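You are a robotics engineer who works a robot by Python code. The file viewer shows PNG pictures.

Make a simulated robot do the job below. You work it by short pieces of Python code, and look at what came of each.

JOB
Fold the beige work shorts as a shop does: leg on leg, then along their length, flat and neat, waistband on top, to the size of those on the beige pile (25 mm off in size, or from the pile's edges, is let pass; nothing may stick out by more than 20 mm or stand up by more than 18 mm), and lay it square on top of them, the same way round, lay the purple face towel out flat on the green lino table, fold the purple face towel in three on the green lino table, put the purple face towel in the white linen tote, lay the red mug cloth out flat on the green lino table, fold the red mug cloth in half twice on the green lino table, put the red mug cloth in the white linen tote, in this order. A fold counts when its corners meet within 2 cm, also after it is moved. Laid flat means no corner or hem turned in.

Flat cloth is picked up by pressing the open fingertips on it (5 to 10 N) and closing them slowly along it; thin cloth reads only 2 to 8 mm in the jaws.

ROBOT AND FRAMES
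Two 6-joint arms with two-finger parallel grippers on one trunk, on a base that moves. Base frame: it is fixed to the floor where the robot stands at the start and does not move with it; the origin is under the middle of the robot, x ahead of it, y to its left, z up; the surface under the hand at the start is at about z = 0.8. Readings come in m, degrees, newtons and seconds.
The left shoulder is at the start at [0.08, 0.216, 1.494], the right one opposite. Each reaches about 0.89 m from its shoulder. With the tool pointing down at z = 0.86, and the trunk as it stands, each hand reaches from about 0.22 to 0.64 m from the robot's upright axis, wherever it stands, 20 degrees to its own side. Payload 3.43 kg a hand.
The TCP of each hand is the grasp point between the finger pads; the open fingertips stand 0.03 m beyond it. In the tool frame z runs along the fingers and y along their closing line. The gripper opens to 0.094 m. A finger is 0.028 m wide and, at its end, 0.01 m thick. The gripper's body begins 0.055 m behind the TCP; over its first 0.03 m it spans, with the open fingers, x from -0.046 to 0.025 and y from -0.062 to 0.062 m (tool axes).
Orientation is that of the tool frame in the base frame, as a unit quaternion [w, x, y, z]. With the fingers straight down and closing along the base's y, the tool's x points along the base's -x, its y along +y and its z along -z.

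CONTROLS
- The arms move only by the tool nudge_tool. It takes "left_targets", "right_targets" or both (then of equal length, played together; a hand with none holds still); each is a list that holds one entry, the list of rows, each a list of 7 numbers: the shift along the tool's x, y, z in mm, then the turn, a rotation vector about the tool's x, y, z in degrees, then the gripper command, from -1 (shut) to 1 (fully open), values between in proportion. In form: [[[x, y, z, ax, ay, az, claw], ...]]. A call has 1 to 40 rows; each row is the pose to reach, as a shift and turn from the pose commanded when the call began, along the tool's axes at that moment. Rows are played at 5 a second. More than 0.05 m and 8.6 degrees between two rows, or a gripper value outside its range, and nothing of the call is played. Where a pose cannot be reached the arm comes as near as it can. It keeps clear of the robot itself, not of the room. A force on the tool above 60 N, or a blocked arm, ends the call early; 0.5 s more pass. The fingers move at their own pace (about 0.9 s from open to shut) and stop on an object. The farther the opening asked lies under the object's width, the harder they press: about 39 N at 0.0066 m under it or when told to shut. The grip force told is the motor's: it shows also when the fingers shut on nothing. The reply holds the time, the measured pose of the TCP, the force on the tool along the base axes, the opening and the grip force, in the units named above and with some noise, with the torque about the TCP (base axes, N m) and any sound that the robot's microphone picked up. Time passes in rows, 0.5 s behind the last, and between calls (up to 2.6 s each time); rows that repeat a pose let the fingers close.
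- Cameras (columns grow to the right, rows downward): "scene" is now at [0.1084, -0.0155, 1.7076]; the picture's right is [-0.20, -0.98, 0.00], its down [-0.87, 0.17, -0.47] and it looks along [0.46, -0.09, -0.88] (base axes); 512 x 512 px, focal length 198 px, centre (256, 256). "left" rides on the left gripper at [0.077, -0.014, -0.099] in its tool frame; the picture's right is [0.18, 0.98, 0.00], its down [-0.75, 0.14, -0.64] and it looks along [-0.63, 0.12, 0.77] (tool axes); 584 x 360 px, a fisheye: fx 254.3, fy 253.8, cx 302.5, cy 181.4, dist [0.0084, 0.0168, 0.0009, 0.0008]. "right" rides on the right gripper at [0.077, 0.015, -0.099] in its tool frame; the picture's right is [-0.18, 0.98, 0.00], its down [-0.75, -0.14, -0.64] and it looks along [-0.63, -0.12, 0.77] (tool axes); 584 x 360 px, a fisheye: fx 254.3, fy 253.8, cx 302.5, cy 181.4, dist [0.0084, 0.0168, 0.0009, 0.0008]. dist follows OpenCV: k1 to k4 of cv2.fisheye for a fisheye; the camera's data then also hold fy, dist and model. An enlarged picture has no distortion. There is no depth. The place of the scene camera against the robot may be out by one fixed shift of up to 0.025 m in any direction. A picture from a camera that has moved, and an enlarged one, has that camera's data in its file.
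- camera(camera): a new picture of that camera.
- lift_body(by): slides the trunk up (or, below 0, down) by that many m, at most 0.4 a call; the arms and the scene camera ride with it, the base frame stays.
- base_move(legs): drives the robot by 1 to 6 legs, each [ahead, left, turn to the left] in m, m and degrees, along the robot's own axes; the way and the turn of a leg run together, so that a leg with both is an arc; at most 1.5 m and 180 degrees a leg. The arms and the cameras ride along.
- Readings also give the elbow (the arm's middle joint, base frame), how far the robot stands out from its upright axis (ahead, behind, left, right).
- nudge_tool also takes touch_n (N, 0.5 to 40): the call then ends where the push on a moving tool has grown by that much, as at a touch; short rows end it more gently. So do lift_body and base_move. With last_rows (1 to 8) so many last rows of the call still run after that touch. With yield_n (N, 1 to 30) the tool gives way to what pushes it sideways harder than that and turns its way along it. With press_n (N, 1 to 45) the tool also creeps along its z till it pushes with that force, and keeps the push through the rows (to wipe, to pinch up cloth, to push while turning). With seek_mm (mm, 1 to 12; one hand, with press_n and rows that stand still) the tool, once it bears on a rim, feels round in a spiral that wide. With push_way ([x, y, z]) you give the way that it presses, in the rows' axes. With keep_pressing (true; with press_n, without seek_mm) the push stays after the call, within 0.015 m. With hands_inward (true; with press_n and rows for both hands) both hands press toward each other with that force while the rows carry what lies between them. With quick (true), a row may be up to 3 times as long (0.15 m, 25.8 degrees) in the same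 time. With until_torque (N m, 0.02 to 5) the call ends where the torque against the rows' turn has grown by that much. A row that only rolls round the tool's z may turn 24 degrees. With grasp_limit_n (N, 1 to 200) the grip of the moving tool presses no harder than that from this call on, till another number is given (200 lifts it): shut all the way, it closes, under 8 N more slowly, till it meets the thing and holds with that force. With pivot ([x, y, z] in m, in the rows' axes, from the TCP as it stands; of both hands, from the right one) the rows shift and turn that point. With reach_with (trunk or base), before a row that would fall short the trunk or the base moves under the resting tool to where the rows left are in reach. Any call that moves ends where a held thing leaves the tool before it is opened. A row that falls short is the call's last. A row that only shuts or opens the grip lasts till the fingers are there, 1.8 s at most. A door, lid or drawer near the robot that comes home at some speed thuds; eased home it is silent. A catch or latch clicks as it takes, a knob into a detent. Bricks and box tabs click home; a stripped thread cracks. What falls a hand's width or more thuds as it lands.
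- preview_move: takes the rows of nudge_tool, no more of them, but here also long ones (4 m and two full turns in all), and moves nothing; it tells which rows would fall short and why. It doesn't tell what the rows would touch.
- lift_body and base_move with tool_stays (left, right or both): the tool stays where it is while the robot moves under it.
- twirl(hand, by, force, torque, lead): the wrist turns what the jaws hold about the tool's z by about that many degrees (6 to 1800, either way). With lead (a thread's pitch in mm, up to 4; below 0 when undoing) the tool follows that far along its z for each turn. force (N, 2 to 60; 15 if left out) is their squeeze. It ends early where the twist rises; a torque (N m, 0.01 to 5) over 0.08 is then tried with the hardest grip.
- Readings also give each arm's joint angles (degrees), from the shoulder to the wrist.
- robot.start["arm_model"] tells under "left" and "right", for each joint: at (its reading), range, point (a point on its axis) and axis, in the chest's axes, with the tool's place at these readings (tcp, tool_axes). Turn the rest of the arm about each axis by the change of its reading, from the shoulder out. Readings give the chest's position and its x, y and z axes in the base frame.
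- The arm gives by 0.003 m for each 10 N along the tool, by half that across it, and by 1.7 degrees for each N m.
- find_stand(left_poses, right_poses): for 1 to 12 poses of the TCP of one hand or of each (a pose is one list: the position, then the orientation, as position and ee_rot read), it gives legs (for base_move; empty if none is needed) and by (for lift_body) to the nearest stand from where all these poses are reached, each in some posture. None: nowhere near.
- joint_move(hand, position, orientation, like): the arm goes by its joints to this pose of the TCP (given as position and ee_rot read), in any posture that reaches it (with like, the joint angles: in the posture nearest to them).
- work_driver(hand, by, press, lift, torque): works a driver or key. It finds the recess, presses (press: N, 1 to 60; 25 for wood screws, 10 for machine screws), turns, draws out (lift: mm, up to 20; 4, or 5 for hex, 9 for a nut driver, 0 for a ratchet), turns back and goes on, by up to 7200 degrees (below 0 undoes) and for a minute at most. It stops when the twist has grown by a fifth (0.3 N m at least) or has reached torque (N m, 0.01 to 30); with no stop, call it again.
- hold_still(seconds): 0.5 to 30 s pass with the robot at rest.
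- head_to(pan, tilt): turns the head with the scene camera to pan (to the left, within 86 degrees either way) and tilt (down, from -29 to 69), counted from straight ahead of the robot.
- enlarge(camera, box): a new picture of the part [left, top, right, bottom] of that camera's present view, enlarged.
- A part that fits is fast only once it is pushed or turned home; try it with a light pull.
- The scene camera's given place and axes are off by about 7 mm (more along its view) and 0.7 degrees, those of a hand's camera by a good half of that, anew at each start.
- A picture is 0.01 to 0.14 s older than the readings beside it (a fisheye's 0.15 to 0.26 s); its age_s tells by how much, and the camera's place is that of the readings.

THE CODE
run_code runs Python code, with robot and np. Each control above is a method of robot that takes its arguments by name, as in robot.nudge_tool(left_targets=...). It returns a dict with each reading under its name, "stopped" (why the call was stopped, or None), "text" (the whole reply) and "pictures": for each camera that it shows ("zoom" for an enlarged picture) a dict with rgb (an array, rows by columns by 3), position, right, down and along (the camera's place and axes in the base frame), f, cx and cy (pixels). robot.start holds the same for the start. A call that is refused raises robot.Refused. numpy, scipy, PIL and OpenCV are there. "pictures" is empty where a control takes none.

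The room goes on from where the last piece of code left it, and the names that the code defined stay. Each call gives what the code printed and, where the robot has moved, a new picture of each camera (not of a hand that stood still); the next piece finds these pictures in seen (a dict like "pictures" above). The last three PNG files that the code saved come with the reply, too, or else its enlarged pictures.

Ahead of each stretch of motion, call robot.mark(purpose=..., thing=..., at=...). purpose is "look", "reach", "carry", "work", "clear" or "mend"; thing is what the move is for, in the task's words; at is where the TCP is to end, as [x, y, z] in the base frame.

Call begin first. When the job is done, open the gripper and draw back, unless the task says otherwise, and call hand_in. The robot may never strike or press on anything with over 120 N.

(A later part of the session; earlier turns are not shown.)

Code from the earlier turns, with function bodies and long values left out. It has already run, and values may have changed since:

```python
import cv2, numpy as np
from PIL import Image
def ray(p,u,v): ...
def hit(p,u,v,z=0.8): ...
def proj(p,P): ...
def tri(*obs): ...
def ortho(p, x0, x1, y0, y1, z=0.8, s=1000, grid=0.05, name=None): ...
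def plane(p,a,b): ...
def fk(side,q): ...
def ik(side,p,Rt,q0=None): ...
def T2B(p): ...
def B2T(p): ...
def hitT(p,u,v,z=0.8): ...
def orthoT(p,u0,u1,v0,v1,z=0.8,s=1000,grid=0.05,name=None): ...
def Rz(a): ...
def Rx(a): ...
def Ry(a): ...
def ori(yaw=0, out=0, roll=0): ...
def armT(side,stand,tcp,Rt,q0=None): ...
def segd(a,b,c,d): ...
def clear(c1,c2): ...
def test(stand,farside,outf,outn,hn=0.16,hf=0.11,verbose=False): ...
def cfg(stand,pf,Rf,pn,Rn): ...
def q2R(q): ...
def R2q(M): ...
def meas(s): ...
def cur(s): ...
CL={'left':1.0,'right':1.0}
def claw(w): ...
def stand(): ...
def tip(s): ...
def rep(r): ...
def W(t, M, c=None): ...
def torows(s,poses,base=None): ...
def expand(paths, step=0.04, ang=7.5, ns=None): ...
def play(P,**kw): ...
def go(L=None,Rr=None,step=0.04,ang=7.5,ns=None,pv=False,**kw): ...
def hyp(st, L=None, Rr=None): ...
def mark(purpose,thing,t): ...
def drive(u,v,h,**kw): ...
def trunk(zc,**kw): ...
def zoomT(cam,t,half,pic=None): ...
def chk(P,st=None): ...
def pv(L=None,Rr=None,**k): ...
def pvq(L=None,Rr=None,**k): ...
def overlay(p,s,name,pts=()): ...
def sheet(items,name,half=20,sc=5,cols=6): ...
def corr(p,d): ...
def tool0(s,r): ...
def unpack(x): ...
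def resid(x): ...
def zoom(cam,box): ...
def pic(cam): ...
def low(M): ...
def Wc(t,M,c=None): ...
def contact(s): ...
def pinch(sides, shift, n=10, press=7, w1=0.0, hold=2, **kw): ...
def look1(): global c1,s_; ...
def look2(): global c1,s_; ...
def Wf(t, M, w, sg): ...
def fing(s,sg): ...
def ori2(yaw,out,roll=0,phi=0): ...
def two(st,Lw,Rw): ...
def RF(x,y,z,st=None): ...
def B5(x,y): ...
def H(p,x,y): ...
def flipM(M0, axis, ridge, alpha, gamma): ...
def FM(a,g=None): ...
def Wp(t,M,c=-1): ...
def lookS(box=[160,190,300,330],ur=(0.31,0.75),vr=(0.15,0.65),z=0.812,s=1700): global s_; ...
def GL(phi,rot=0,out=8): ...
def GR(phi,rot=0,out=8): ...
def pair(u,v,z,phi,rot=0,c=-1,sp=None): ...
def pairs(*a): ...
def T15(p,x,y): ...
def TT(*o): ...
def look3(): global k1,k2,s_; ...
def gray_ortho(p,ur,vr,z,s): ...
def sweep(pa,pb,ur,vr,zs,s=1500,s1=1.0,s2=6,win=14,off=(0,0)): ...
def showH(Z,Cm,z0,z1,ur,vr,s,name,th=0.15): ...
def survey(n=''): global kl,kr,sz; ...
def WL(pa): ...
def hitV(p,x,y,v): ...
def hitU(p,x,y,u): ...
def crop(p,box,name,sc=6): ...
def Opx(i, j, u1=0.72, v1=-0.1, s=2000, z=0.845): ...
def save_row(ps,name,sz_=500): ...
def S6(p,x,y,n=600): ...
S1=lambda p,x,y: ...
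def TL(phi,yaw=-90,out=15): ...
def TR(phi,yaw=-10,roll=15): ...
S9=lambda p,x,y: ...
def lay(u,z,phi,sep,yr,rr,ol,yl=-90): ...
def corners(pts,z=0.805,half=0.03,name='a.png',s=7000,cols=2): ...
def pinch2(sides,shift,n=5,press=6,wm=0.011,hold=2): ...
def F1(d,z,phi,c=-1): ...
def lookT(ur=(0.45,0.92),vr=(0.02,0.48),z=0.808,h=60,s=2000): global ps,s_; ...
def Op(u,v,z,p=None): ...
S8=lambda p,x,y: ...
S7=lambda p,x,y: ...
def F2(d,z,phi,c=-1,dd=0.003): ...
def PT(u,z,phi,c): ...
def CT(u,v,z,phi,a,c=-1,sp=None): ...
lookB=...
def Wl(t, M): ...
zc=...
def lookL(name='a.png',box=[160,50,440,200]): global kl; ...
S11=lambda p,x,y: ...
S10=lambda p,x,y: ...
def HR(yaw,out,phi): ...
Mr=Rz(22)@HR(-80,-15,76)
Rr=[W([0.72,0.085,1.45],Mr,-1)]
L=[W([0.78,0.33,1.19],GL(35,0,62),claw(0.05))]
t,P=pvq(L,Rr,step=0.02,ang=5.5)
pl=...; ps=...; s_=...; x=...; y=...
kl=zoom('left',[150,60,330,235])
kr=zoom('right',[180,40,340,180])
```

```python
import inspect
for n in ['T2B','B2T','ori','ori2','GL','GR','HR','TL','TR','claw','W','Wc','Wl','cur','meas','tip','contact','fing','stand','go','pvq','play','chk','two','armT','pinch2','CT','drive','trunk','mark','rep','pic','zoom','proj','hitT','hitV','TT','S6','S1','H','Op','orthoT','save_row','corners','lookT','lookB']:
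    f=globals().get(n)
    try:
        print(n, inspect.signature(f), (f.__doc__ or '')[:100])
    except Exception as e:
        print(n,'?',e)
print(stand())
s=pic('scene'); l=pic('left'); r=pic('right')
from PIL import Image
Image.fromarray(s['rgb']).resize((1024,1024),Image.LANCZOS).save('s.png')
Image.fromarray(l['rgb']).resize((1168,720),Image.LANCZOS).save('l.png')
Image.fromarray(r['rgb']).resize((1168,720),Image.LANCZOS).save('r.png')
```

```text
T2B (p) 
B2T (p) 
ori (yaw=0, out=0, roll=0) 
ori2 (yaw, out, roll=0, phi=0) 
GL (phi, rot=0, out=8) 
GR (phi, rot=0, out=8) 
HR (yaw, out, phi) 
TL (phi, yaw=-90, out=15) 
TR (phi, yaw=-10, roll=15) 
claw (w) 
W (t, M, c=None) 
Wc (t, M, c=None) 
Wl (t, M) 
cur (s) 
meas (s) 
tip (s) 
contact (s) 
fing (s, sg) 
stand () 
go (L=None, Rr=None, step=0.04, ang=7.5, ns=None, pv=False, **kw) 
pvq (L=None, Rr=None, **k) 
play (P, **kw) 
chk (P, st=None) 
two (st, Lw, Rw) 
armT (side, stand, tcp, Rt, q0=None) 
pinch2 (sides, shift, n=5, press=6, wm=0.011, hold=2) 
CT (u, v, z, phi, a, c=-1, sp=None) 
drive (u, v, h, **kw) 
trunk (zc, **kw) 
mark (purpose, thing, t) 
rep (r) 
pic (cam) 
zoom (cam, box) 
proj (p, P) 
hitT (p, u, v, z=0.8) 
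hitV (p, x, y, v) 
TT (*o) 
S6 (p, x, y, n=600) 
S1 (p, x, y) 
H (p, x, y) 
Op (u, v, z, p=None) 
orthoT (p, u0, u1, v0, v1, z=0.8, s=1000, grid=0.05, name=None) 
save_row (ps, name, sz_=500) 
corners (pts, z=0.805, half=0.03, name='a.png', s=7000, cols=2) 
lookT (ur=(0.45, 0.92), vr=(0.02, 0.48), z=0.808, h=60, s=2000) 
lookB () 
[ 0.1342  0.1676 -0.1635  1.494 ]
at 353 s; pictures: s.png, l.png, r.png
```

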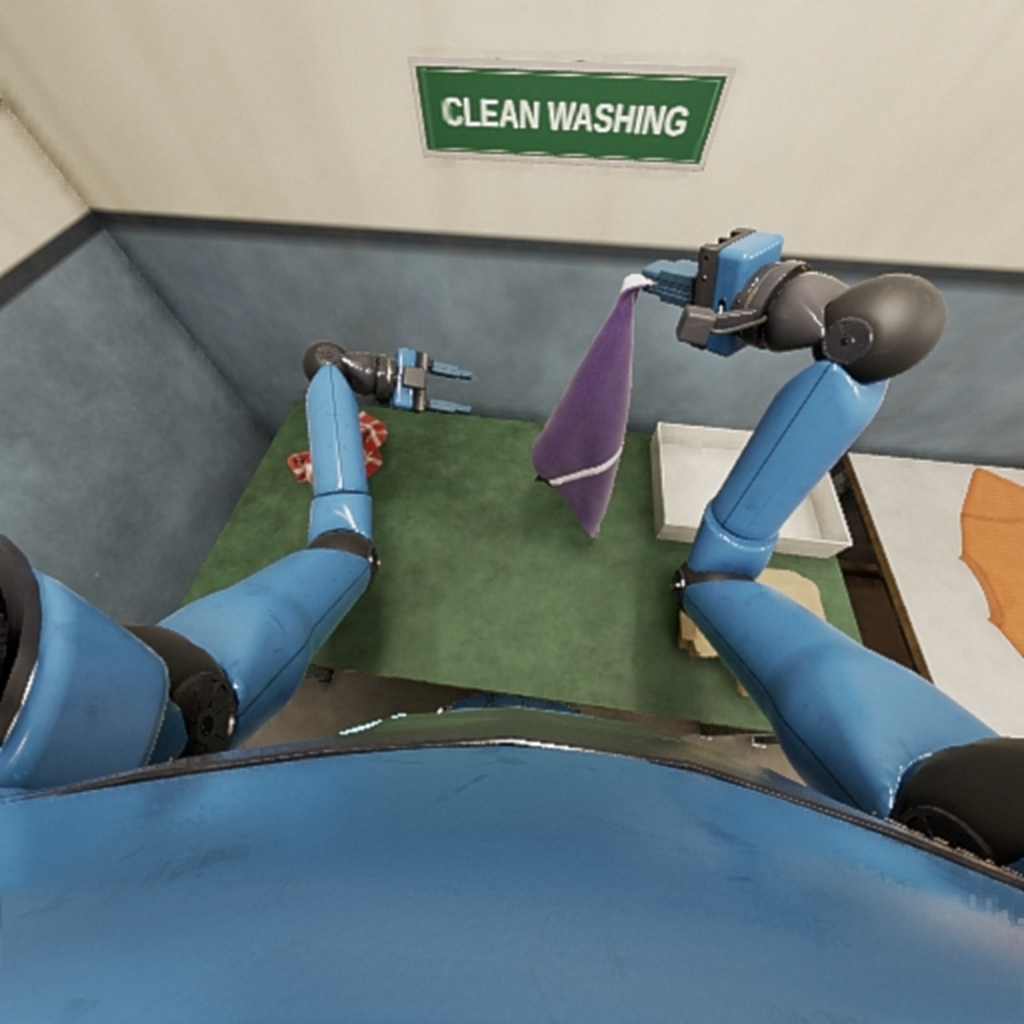

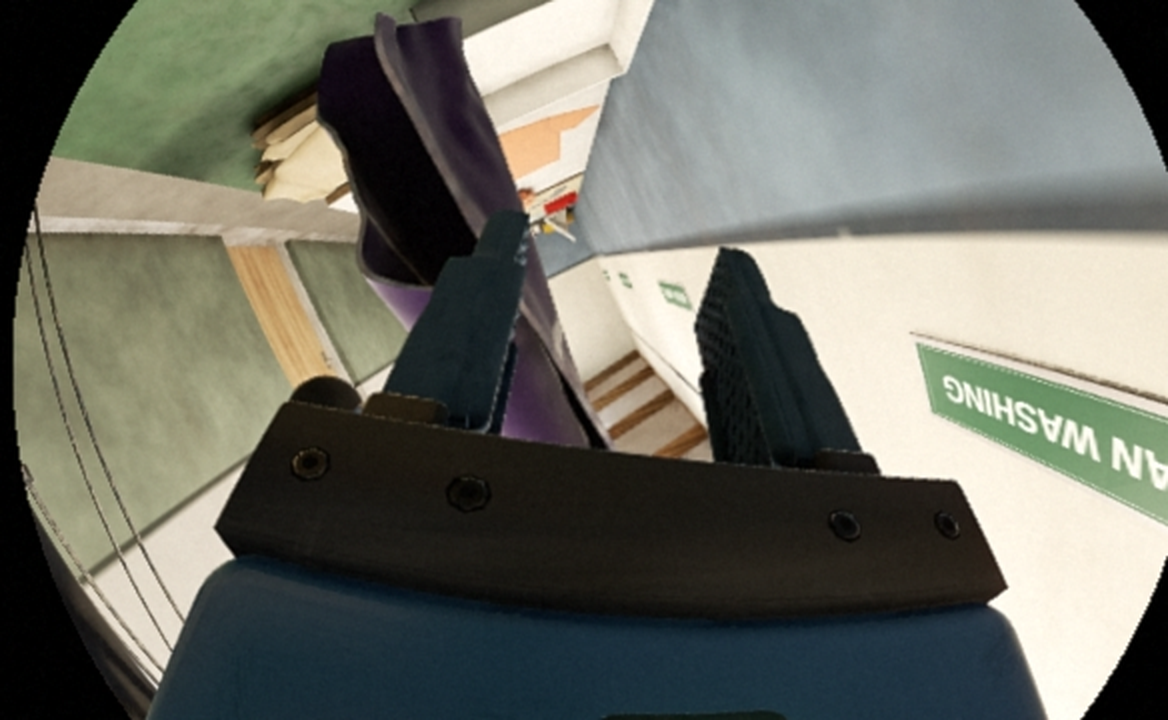

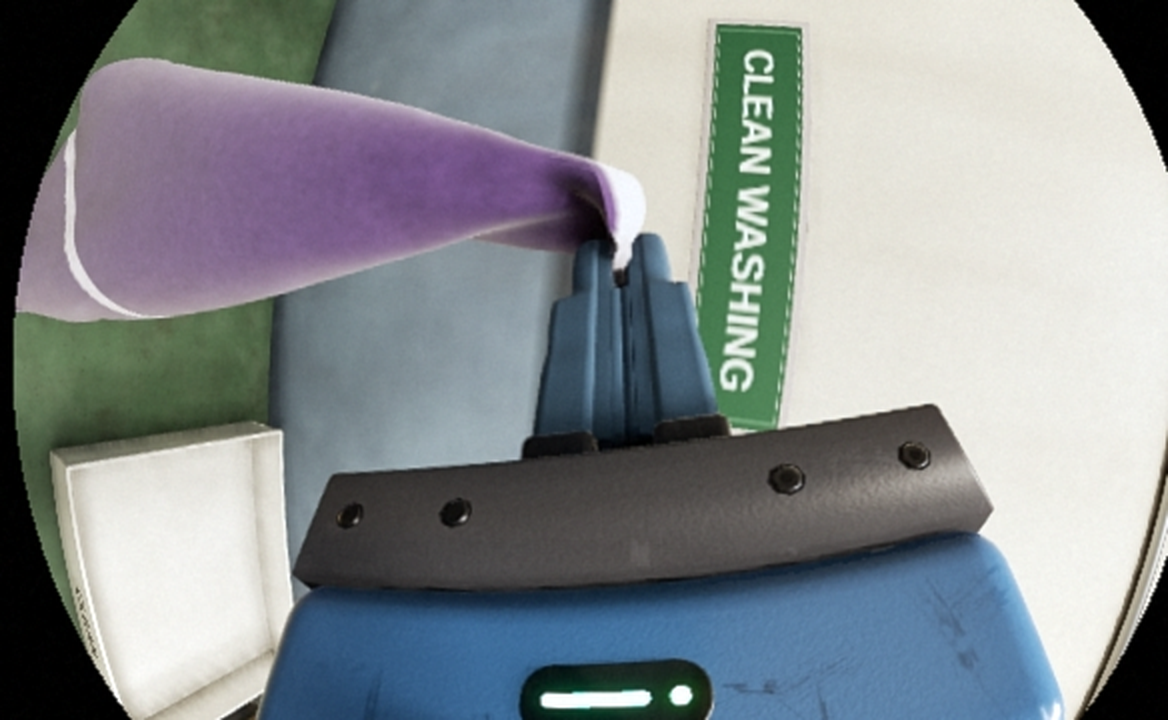

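```python
import dis
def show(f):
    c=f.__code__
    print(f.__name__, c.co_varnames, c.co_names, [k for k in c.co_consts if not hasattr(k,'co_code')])
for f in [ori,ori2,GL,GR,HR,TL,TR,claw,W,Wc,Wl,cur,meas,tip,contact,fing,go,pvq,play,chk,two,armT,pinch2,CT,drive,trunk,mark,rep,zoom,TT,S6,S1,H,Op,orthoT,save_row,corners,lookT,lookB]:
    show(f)
np.set_printoptions(precision=3,suppress=True)
print('ori()',ori()); print('GL(35,0,62)',GL(35,0,62)); print('GL(0,0,0)',GL(0,0,0)); print('GL(20,0,0)',GL(20,0,0));print('GL(0,30,0)',GL(0,30,0)); print('GR(0,0,0)',GR(0,0,0)); print('HR',HR(-80,-15,76))
print(cur('right'),cur('left'),CL)
print(W(np.array([.5,.1,.9]),GL(0,0,0),0.2))
```

```text
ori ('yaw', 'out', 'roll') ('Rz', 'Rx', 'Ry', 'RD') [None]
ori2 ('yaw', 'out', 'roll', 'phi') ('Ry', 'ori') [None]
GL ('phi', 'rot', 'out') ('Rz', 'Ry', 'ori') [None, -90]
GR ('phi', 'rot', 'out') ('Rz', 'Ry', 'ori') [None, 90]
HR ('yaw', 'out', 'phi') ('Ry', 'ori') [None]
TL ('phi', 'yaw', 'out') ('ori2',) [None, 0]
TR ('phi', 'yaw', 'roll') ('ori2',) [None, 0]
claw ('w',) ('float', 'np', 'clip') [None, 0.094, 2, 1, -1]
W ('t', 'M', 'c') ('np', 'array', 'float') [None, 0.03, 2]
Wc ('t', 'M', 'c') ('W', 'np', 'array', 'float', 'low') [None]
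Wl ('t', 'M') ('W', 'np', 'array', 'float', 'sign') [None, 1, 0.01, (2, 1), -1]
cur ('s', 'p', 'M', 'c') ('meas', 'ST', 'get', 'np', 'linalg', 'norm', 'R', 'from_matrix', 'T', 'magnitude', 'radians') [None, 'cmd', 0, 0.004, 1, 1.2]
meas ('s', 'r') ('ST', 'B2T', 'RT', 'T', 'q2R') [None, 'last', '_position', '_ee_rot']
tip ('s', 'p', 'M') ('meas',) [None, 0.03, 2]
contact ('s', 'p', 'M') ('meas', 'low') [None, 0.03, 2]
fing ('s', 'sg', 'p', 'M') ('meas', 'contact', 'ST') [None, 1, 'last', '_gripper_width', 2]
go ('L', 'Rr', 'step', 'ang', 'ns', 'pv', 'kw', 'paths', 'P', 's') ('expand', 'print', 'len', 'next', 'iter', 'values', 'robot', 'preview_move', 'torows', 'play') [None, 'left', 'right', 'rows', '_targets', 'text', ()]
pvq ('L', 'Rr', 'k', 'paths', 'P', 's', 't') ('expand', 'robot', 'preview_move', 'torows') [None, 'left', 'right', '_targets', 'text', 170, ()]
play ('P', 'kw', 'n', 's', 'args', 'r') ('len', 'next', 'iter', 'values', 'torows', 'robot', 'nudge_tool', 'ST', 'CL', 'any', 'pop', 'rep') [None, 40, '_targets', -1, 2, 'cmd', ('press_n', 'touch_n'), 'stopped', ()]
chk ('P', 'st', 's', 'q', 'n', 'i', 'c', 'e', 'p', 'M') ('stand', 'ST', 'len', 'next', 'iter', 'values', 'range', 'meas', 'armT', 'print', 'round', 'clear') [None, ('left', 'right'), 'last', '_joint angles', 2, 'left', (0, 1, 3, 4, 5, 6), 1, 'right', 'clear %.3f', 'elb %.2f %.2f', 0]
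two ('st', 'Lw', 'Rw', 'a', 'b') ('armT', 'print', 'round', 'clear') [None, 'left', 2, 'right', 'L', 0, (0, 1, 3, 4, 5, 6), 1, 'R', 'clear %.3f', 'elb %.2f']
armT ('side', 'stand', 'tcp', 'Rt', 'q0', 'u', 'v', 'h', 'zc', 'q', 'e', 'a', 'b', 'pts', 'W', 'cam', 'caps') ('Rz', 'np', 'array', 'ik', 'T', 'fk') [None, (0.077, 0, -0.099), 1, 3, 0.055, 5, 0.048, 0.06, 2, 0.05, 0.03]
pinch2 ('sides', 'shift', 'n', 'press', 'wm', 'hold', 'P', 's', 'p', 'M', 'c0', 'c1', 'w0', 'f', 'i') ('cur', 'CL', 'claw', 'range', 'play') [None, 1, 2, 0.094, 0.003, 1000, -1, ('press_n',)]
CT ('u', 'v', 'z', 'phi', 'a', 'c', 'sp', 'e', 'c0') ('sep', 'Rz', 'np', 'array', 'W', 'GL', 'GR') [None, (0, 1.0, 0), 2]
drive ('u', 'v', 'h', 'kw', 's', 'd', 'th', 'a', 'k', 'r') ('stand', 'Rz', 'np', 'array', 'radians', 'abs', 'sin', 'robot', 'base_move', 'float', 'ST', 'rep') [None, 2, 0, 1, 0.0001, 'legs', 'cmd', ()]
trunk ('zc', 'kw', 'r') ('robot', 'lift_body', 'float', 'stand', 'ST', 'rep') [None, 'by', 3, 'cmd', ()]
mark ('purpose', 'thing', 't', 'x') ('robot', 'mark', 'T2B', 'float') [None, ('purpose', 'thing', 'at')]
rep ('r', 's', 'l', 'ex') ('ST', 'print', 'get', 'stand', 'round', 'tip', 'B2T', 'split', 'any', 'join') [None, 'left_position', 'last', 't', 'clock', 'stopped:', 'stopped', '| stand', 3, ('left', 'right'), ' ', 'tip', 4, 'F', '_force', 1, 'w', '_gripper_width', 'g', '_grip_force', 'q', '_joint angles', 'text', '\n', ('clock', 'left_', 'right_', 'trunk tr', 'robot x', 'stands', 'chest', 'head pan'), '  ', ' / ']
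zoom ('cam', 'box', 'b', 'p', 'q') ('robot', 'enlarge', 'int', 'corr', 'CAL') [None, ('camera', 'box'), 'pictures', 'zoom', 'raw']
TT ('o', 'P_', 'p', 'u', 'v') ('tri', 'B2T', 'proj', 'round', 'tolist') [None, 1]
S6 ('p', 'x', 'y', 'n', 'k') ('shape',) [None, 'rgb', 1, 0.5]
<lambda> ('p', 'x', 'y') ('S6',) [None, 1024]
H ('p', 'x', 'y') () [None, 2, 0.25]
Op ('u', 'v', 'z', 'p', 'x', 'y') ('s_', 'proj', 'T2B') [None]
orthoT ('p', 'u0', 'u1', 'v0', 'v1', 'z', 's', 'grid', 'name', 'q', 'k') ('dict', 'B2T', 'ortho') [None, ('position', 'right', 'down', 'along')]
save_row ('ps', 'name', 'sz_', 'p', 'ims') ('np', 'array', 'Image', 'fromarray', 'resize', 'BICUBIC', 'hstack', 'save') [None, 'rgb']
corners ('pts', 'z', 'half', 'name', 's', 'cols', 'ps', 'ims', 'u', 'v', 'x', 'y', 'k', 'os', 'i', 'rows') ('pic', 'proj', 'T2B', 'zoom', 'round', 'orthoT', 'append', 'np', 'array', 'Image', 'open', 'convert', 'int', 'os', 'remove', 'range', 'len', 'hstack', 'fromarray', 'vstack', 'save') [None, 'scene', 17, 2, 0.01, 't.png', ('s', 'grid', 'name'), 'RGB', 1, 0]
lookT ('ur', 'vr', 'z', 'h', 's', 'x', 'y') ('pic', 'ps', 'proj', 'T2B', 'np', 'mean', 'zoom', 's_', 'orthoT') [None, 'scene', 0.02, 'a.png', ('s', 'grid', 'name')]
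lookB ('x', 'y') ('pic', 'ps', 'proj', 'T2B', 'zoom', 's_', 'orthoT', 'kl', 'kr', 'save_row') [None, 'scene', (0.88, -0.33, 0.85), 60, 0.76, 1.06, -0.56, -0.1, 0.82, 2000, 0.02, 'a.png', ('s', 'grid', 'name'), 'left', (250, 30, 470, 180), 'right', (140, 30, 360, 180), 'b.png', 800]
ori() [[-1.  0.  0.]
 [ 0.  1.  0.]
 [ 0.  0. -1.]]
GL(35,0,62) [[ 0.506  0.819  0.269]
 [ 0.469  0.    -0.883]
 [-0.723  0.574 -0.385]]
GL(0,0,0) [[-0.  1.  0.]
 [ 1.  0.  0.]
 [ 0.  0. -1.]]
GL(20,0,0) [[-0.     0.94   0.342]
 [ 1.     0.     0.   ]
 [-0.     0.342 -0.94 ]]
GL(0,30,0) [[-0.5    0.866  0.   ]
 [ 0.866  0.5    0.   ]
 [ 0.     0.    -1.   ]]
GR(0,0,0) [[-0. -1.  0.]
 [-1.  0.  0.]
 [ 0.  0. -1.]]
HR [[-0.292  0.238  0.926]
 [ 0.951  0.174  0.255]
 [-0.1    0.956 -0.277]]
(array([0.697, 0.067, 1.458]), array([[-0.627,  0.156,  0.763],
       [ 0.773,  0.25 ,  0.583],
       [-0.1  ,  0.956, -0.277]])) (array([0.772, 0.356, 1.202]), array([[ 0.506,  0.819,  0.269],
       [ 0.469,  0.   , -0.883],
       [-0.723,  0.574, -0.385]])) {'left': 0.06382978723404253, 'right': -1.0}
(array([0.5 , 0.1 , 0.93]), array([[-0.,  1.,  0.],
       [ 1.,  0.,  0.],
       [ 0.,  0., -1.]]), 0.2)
at 353 s; pictures: none, as the robot has not moved
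```

```python
z1=zoom('scene',[235,125,385,275]); z2=zoom('left',[110,0,350,240])
save_row([z1,z2],'a.png',900)
```

```text
at 353 s; pictures: a.png
```

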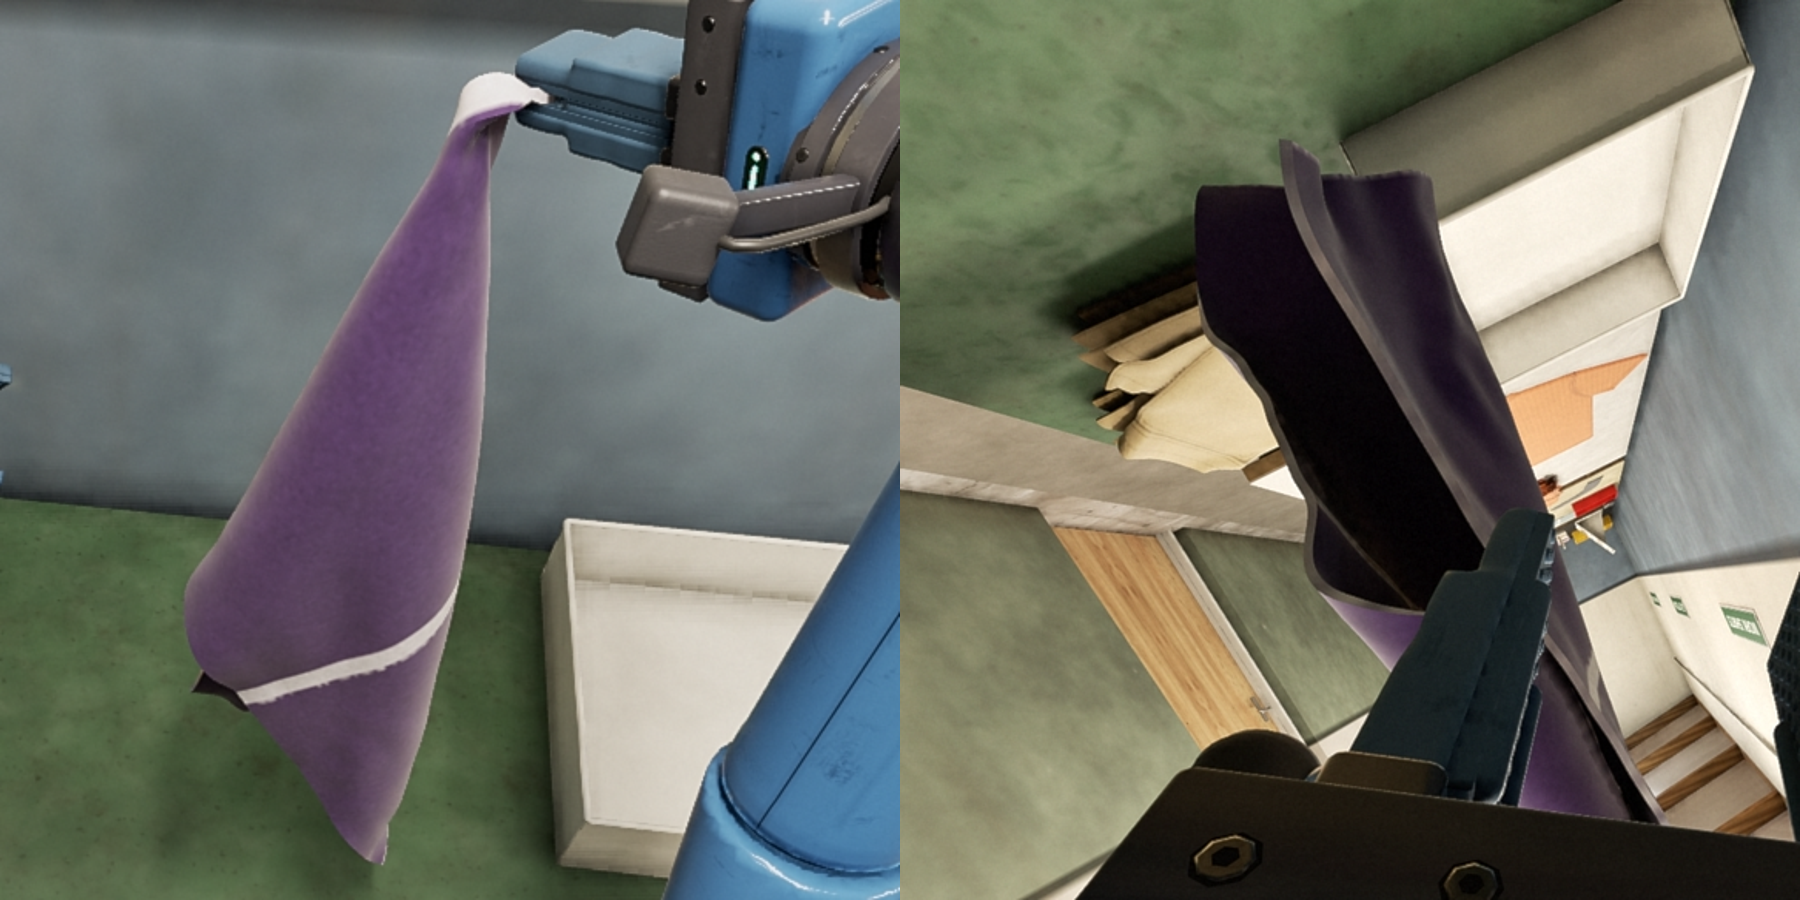

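```python
print(robot.start['arm_model']['left'].keys() if isinstance(robot.start['arm_model']['left'],dict) else type(robot.start['arm_model']['left']))
am=robot.start['arm_model']['left']
try:
    for j in am['joints']: print(j)
except Exception as e: print(am)
s=pic('scene'); x,y=proj(s,T2B((0.738,0.188,0.997))); za=zoom('scene',[x-22,y-22,x+22,y+22])
l=pic('left'); x,y=proj(l,T2B((0.738,0.17,0.997))); zb=zoom('left',[x-45,y-40,x+45,y+50])
save_row([za,zb],'a.png',900)
r=pic('right'); print(proj(r,T2B((0.738,0.188,0.997))))
zc=zoom('right',[230,55,350,175]); zd=zoom('scene',[300,128,340,168]); save_row([zc,zd],'b.png',800)
```

```text
dict_keys(['at', 'range', 'point', 'axis', 'slides', 'tcp', 'tool_axes'])
{'at': [5.89, 27.14, 0.0, 87.72, 0.0, -114.82, -5.89], 'range': [[-107.0, 107.0], [-66.0, 124.0], [0.0, 0.0], [2.0, 147.0], [-164.0, 164.0], [-115.0, 115.0], [-172.0, 172.0]], 'point': [[0.0796, 0.2156, 0.1021], [0.0796, 0.2156, 0.0002], [0.129, 0.2207, -0.0965], [0.2769, 0.2359, -0.3054], [0.3841, 0.247, -0.2962], [0.579, 0.2671, -0.2054], [0.5791, 0.2671, -0.2754]], 'axis': [[-0.0002, 0.0, 1.0], [0.1026, -0.9947, 0.0], [0.0, 0.0, 0.0], [0.1026, -0.9947, 0.0], [-0.9025, -0.093, -0.4206], [0.1026, -0.9947, -0.0001], [-0.001, -0.0002, 1.0]], 'slides': [False, False, False, False, False, False, False], 'tcp': [0.5792, 0.2671, -0.4104], 'tool_axes': [[-1.0, 0.0, -0.001], [0.0, 1.0, 0.0002], [0.001, 0.0002, -1.0]]}
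Traceback (most recent call last):
  File "code181", line 8, in <module>
    l=pic('left'); x,y=proj(l,T2B((0.738,0.17,0.997))); zb=zoom('left',[x-45,y-40,x+45,y+50])
                                                           ~~~~^^^^^^^^^^^^^^^^^^^^^^^^^^^^^^
  File "code20", line 4, in zoom
    p=robot.enlarge(camera=cam,box=[int(b) for b in box])['pictures']['zoom']; q=corr(p,CAL[cam]); q['raw']=p; return q
      ~~~~~~~~~~~~~^^^^^^^^^^^^^^^^^^^^^^^^^^^^^^^^^^^^^^
Refused: -25 is not a number from 0 to 360
at 353 s; pictures: 667_zoom.png
```

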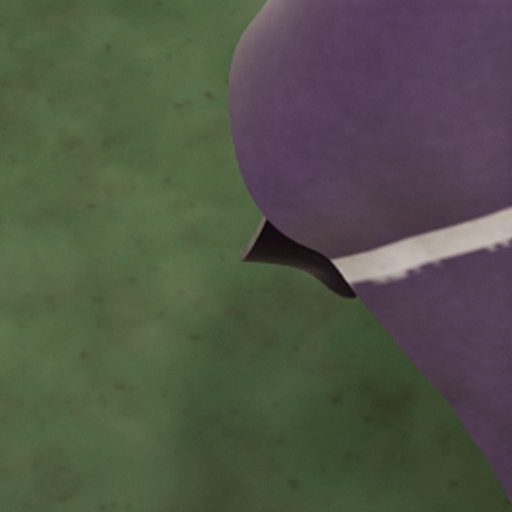

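```python
zb=zoom('left',[160,0,260,100])
save_row([za,zb],'a.png',900)
zc=zoom('right',[230,55,350,175]); zd=zoom('scene',[300,128,340,168]); save_row([zc,zd],'b.png',800)
print(za['rgb'].shape,zb['rgb'].shape)
```

```text
(512, 512, 3) (584, 584, 3)
at 353 s; pictures: a.png, b.png
```

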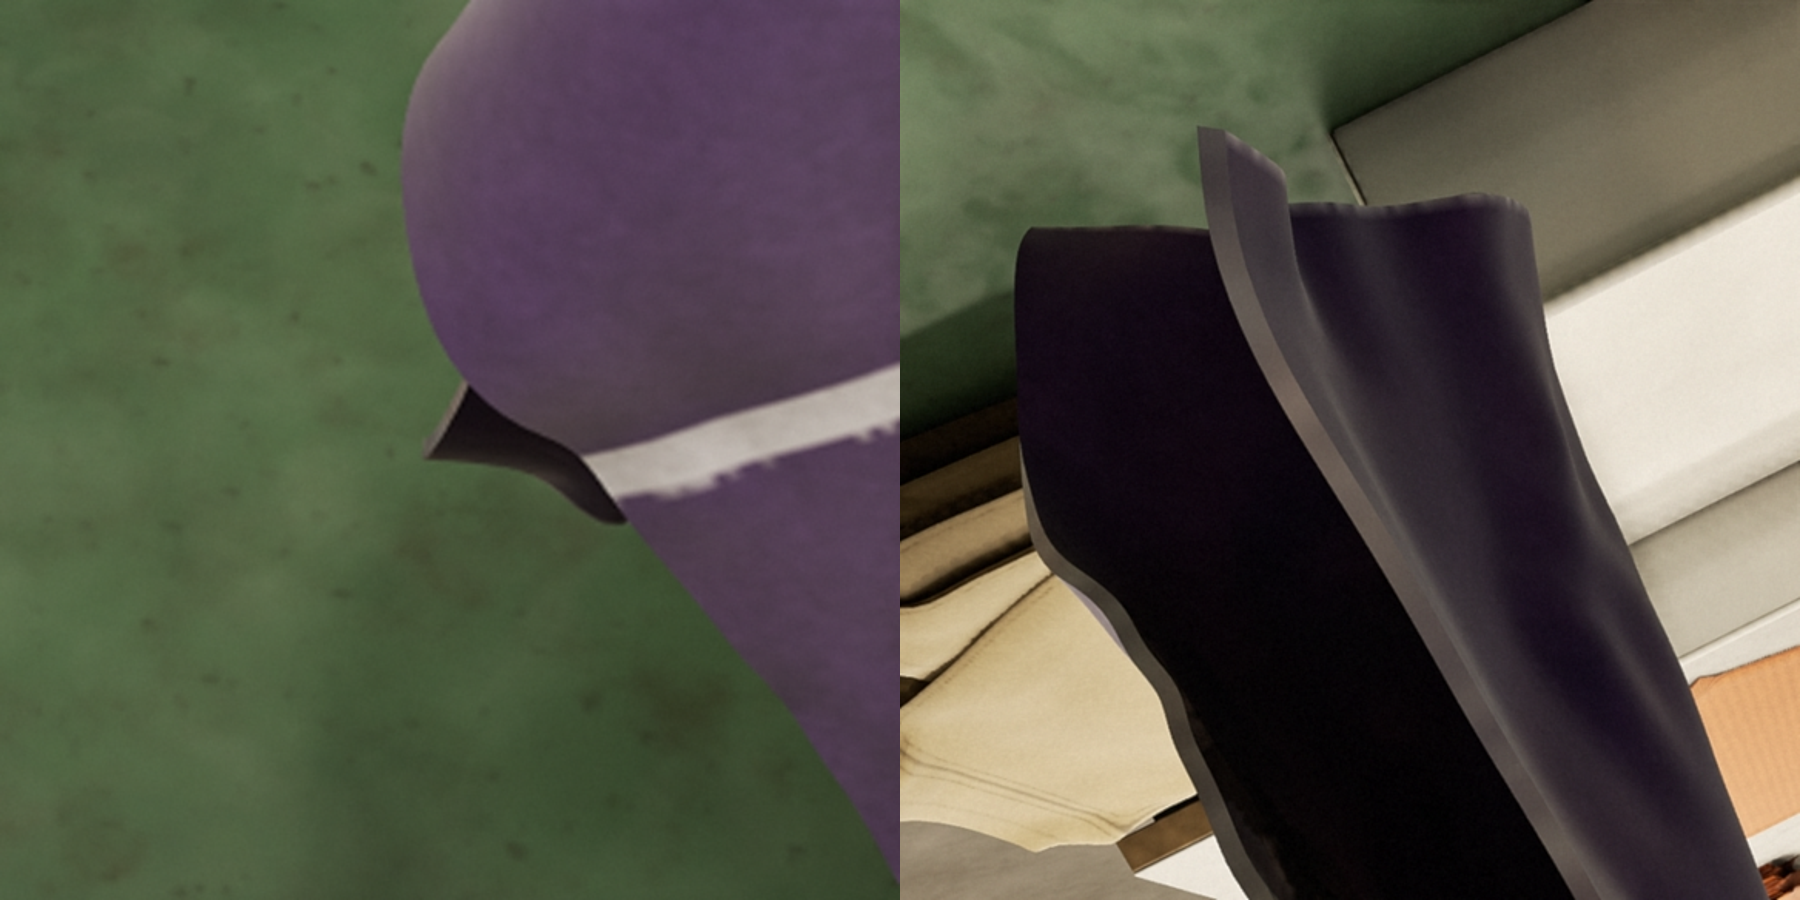

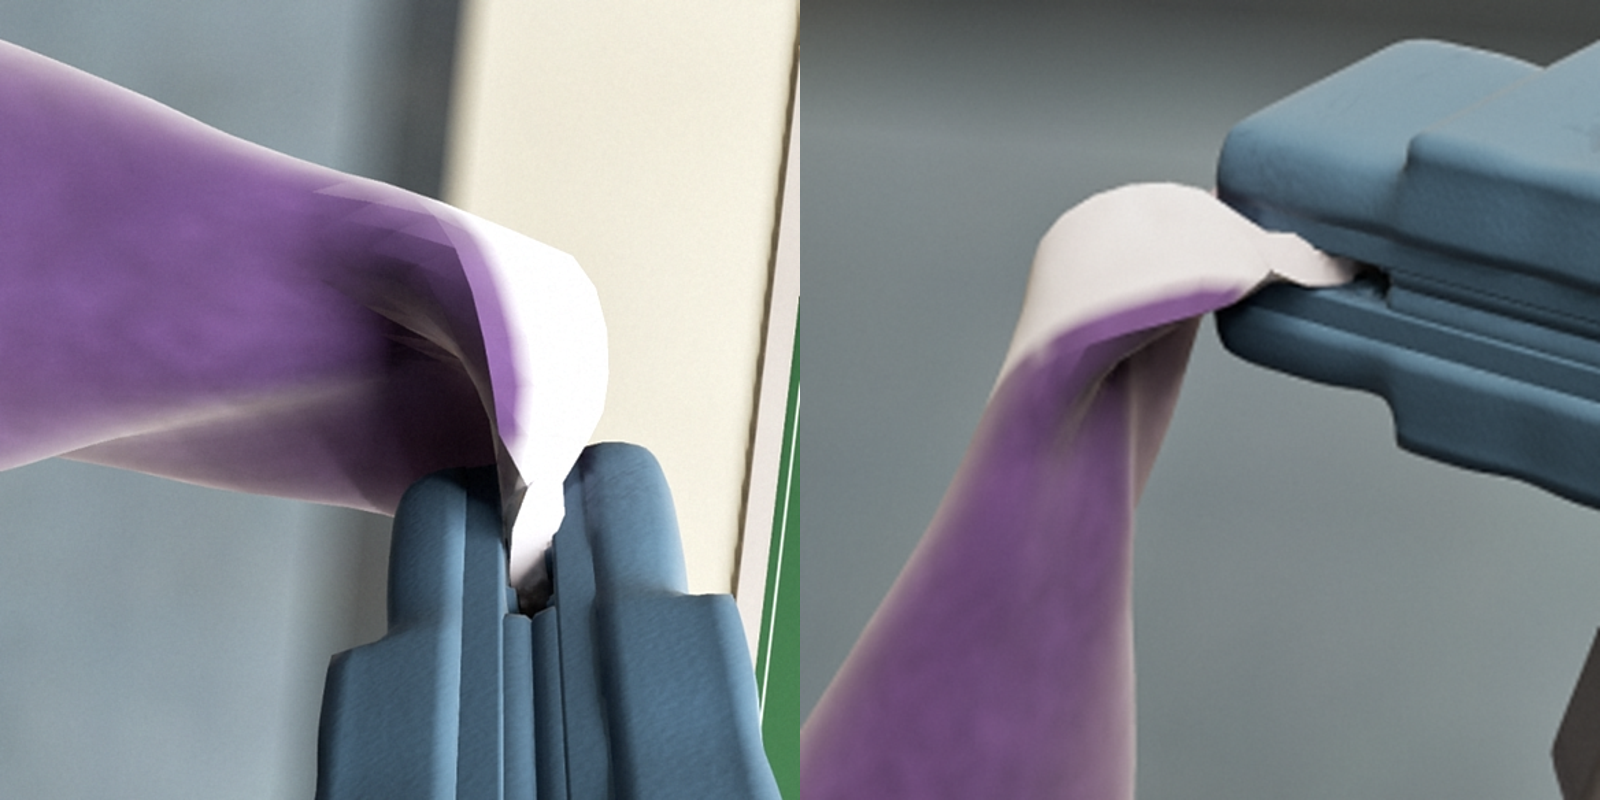

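```python
print('C4',TT(S6(za,427,458,900),S6(zb,1200-900,127,900)))
print('hem kink',TT(S6(za,545,476,900),S6(zb,1280-900,175,900)))
print('hem2',TT(S6(za,615,522,900),S6(zb,1470-900,195,900)), TT(S6(za,615,522,900),S6(zb,1350-900,205,900)))
for yy,xx in [(270,1222),(350,1255),(430,1300)]:
    print('edge',TT(S6(za,466,385,900),S6(zb,xx-900,yy,900)))
for xx,yy in [(1213,128),(1222,200),(1235,270),(1270,350),(1315,430),(1400,570),(1590,895)]:
    print(xx,yy,[hitV(*S6(zb,xx-900,yy,900),v) for v in (0.185,0.165)])
```

```text
C4 (array([0.735, 0.197, 0.997]), [[-0.2, 0.5], [1.0, 0.3]])
hem kink (array([0.74 , 0.171, 0.99 ]), [[1.6, -2.6], [-4.6, -2.0]])
hem2 (array([0.755, 0.15 , 0.981]), [[19.5, -43.6], [-65.8, -25.2]]) (array([0.742, 0.153, 0.983]), [[9.6, -18.2], [-29.2, -11.7]])
edge (array([0.732, 0.193, 1.018]), [[-9.6, 16.2], [30.4, 12.0]])
edge (array([0.729, 0.192, 1.028]), [[-5.7, 10.0], [17.9, 6.6]])
edge (array([0.726, 0.19 , 1.037]), [[-0.5, 1.0], [1.8, 0.5]])
1213 128 [array([0.735, 0.185, 0.989]), array([0.733, 0.165, 0.976])]
1222 200 [array([0.731, 0.185, 0.999]), array([0.728, 0.165, 0.986])]
1235 270 [array([0.727, 0.185, 1.009]), array([0.724, 0.165, 0.997])]
1270 350 [array([0.726, 0.185, 1.022]), array([0.723, 0.165, 1.011])]
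1315 430 [array([0.727, 0.185, 1.036]), array([0.724, 0.165, 1.025])]
1400 570 [array([0.729, 0.185, 1.061]), array([0.726, 0.165, 1.053])]
1590 895 [array([0.732, 0.185, 1.124]), array([0.729, 0.165, 1.12 ])]
at 353 s; pictures: none, as the robot has not moved
```

```python
st=stand()
Mg=GL(8,0,72); print(Mg)
tg=np.array([0.736,0.169,1.008])
Rw=cur('right')
two(st,W(tg,Mg),Rw)
two(st,W(tg-0.06*Mg[:,2],Mg),Rw)
def LE(Mx,z,phi,rot,sp=0.458,oL=10,oR=10,c=-1):
    e=Rz(rot)@np.array([0,1.,0]); c0=np.array([Mx[0],Mx[1],z])
    return W(c0+e*sp/2,GL(phi,rot,oL),c),W(c0-e*sp/2,GR(phi,rot,oR),c)
for rot,C1 in [(-35,(0.42,0.14)),(-40,(0.42,0.16))]:
  e=(Rz(rot)@np.array([0,1.,0]))[:2]; d=(Rz(rot)@np.array([1.,0,0]))[:2]
  Me=np.array(C1)+0.2485*e+0.022*d
  print(rot,'Me',Me,'C4',C1+0.497*e,'C2',C1+0.3*d,'C3',C1+0.497*e+0.3*d)
  for zc in (1.30,1.36):
    s2=st.copy(); s2[3]=zc
    for k,z,phi in [(0.28,1.10,60),(0.14,0.94,48),(0,0.812,32)]:
        print(zc,k,end=' '); two(s2,*LE(Me+k*d,z,phi,rot))
    a=90+rot; hm=np.array(C1)+0.15*d+0.014*e
    print('hem',end=' '); two(s2,*CT(hm[0],hm[1],0.802,6,a))
```

```text
[[ 0.132  0.99   0.043]
 [ 0.309  0.    -0.951]
 [-0.942  0.139 -0.306]]
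L [   1.   30.   44.   73.  -84. -113.] 0.0 R [  1.  33. 136.  37. -97.  77.] 0.0 clear 0.321 elb 1.20
L [   8.   29.   50.   72.  -91. -110.] 0.0 R [  1.  33. 136.  37. -97.  77.] 0.0 clear 0.321 elb 1.20
-35 Me [0.581 0.331] C4 [0.705 0.547] C2 [ 0.666 -0.032] C3 [0.951 0.375]
1.3 0.28 L [  12.   50.   68.   49.  -80. -134.] 0.0 R [-22.  13. 139. -39. -98. -64.] 0.0 clear 0.267 elb 1.10
1.3 0.14 L [  21.   31.   81.   45.  -90. -141.] 0.0 R [-44.  -9. 135. -44. -98. -34.] 0.0 clear 0.205 elb 1.01
1.3 0 L [  30.   21.   81.   33.  -97. -152.] 0.0 R [ -64.  -15.  124.  -33. -101.   -3.] 0.0 clear 0.164 elb 0.98
hem L [ -51.   -2.  117.   -7. -114.   13.] 0.0 R [  -2.   15.   95.    6. -108. -141.] 0.0 clear 0.075 elb 0.94
1.36 0.28 L [  12.   47.   64.   50.  -75. -140.] 0.0 R [-22.   4. 135. -38. -88. -56.] 0.0 clear 0.265 elb 1.14
1.36 0.14 L [  21.   30.   73.   45.  -83. -148.] 0.0 R [-44. -13. 128. -43. -89. -25.] 0.0 clear 0.211 elb 1.06
1.36 0 L [  30.   21.   71.   33.  -88. -158.] 0.0 R [-64. -16. 114. -33. -91.   3.] 0.0 clear 0.178 elb 1.04
hem L [ -51.   -4.  108.   -6. -103.   15.] 0.0 R [  -2.   14.   86.    6.  -98. -143.] 0.0 clear 0.073 elb 1.00
-40 Me [0.597 0.336] C4 [0.739 0.541] C2 [ 0.65  -0.033] C3 [0.969 0.348]
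1.3 0.28 L [  10.   55.   58.   51.  -79. -140.] 0.0 R [ -25.   13.  139.  -45. -101.  -61.] 0.0 clear 0.243 elb 1.13
1.3 0.14 L [  19.   37.   71.   46.  -89. -146.] 0.0 R [ -47.   -7.  133.  -48. -103.  -29.] 0.0 clear 0.183 elb 1.03
1.3 0 L [  28.   27.   71.   33.  -95. -156.] 0.0 R [ -66.  -11.  120.  -35. -105.    2.] 0.0 clear 0.147 elb 1.00
hem L [ -49.   -5.  119.   -7. -114.    6.] 0.0 R [  -2.   13.   99.    6. -109. -136.] 0.0 clear 0.095 elb 0.94
1.36 0.28 L [  10.   52.   53.   53.  -74. -146.] 0.0 R [-25.   4. 135. -44. -92. -52.] 0.0 clear 0.242 elb 1.17
1.36 0.14 L [  19.   36.   62.   46.  -82. -153.] 0.0 R [-47. -11. 125. -46. -95. -20.] 0.0 clear 0.193 elb 1.09
1.36 0 L [  28.   28.   59.   33.  -86. -162.] 0.0 R [-66. -12. 110. -33. -96.   9.] 0.0 clear 0.170 elb 1.06
hem L [ -49.   -7.  110.   -6. -103.    7.] 0.0 R [  -2.   11.   90.    6.  -98. -137.] 0.0 clear 0.092 elb 1.00
at 353 s; pictures: none, as the robot has not moved
```

```python
mark('mend','purple face towel',tg-0.03*Mg[:,2])
Lw=[W(tg-0.065*Mg[:,2]+np.array([0.003,0,0.012]),Mg,claw(0.042)),W(tg,Mg,claw(0.042))]
t,P=pvq(Lw,None,step=0.035); print(t,len(P['left']))
if 'short' not in t.lower() or 'no row' in t.lower(): pass
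```

```text
every row is in reach 8
at 353 s; pictures: scene
```

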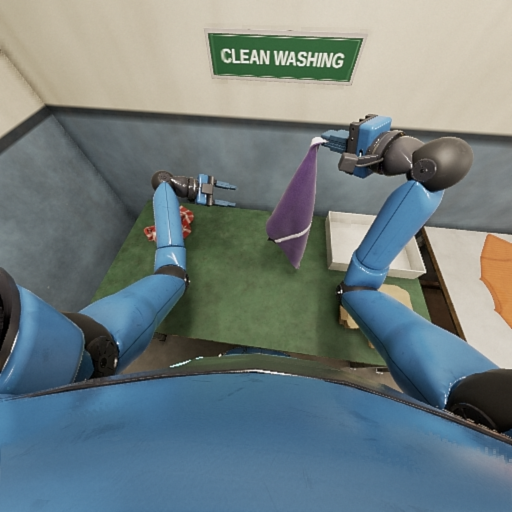

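```python
r=play(P)
s=pic('scene'); x,y=proj(s,T2B(tg)); za=zoom('scene',[x-30,y-30,x+30,y+30])
zb=zoom('left',[170,20,400,250])
save_row([za,zb],'a.png',900)
```

```text
t 355.5 stopped: None | stand [ 0.134  0.167 -0.163  1.494]
  left tip [0.736 0.167 1.008] F [-0.1  1.7  0. ] w 0.0419 g 0.1 q [1.1, 30.5, 0.0, 43.9, 73.3, -83.9, -112.8]
  right tip [0.72  0.082 1.45 ] F [ 0.7  1.6 -1.8] w 0.0026 g 38.7 q [0.9, 33.2, 0.0, 135.6, 37.1, -97.2, 77.5]
   left joints allow a turn about the tool's z of: [60.0, -280.0]
at 356 s; pictures: scene, left, a.png
```

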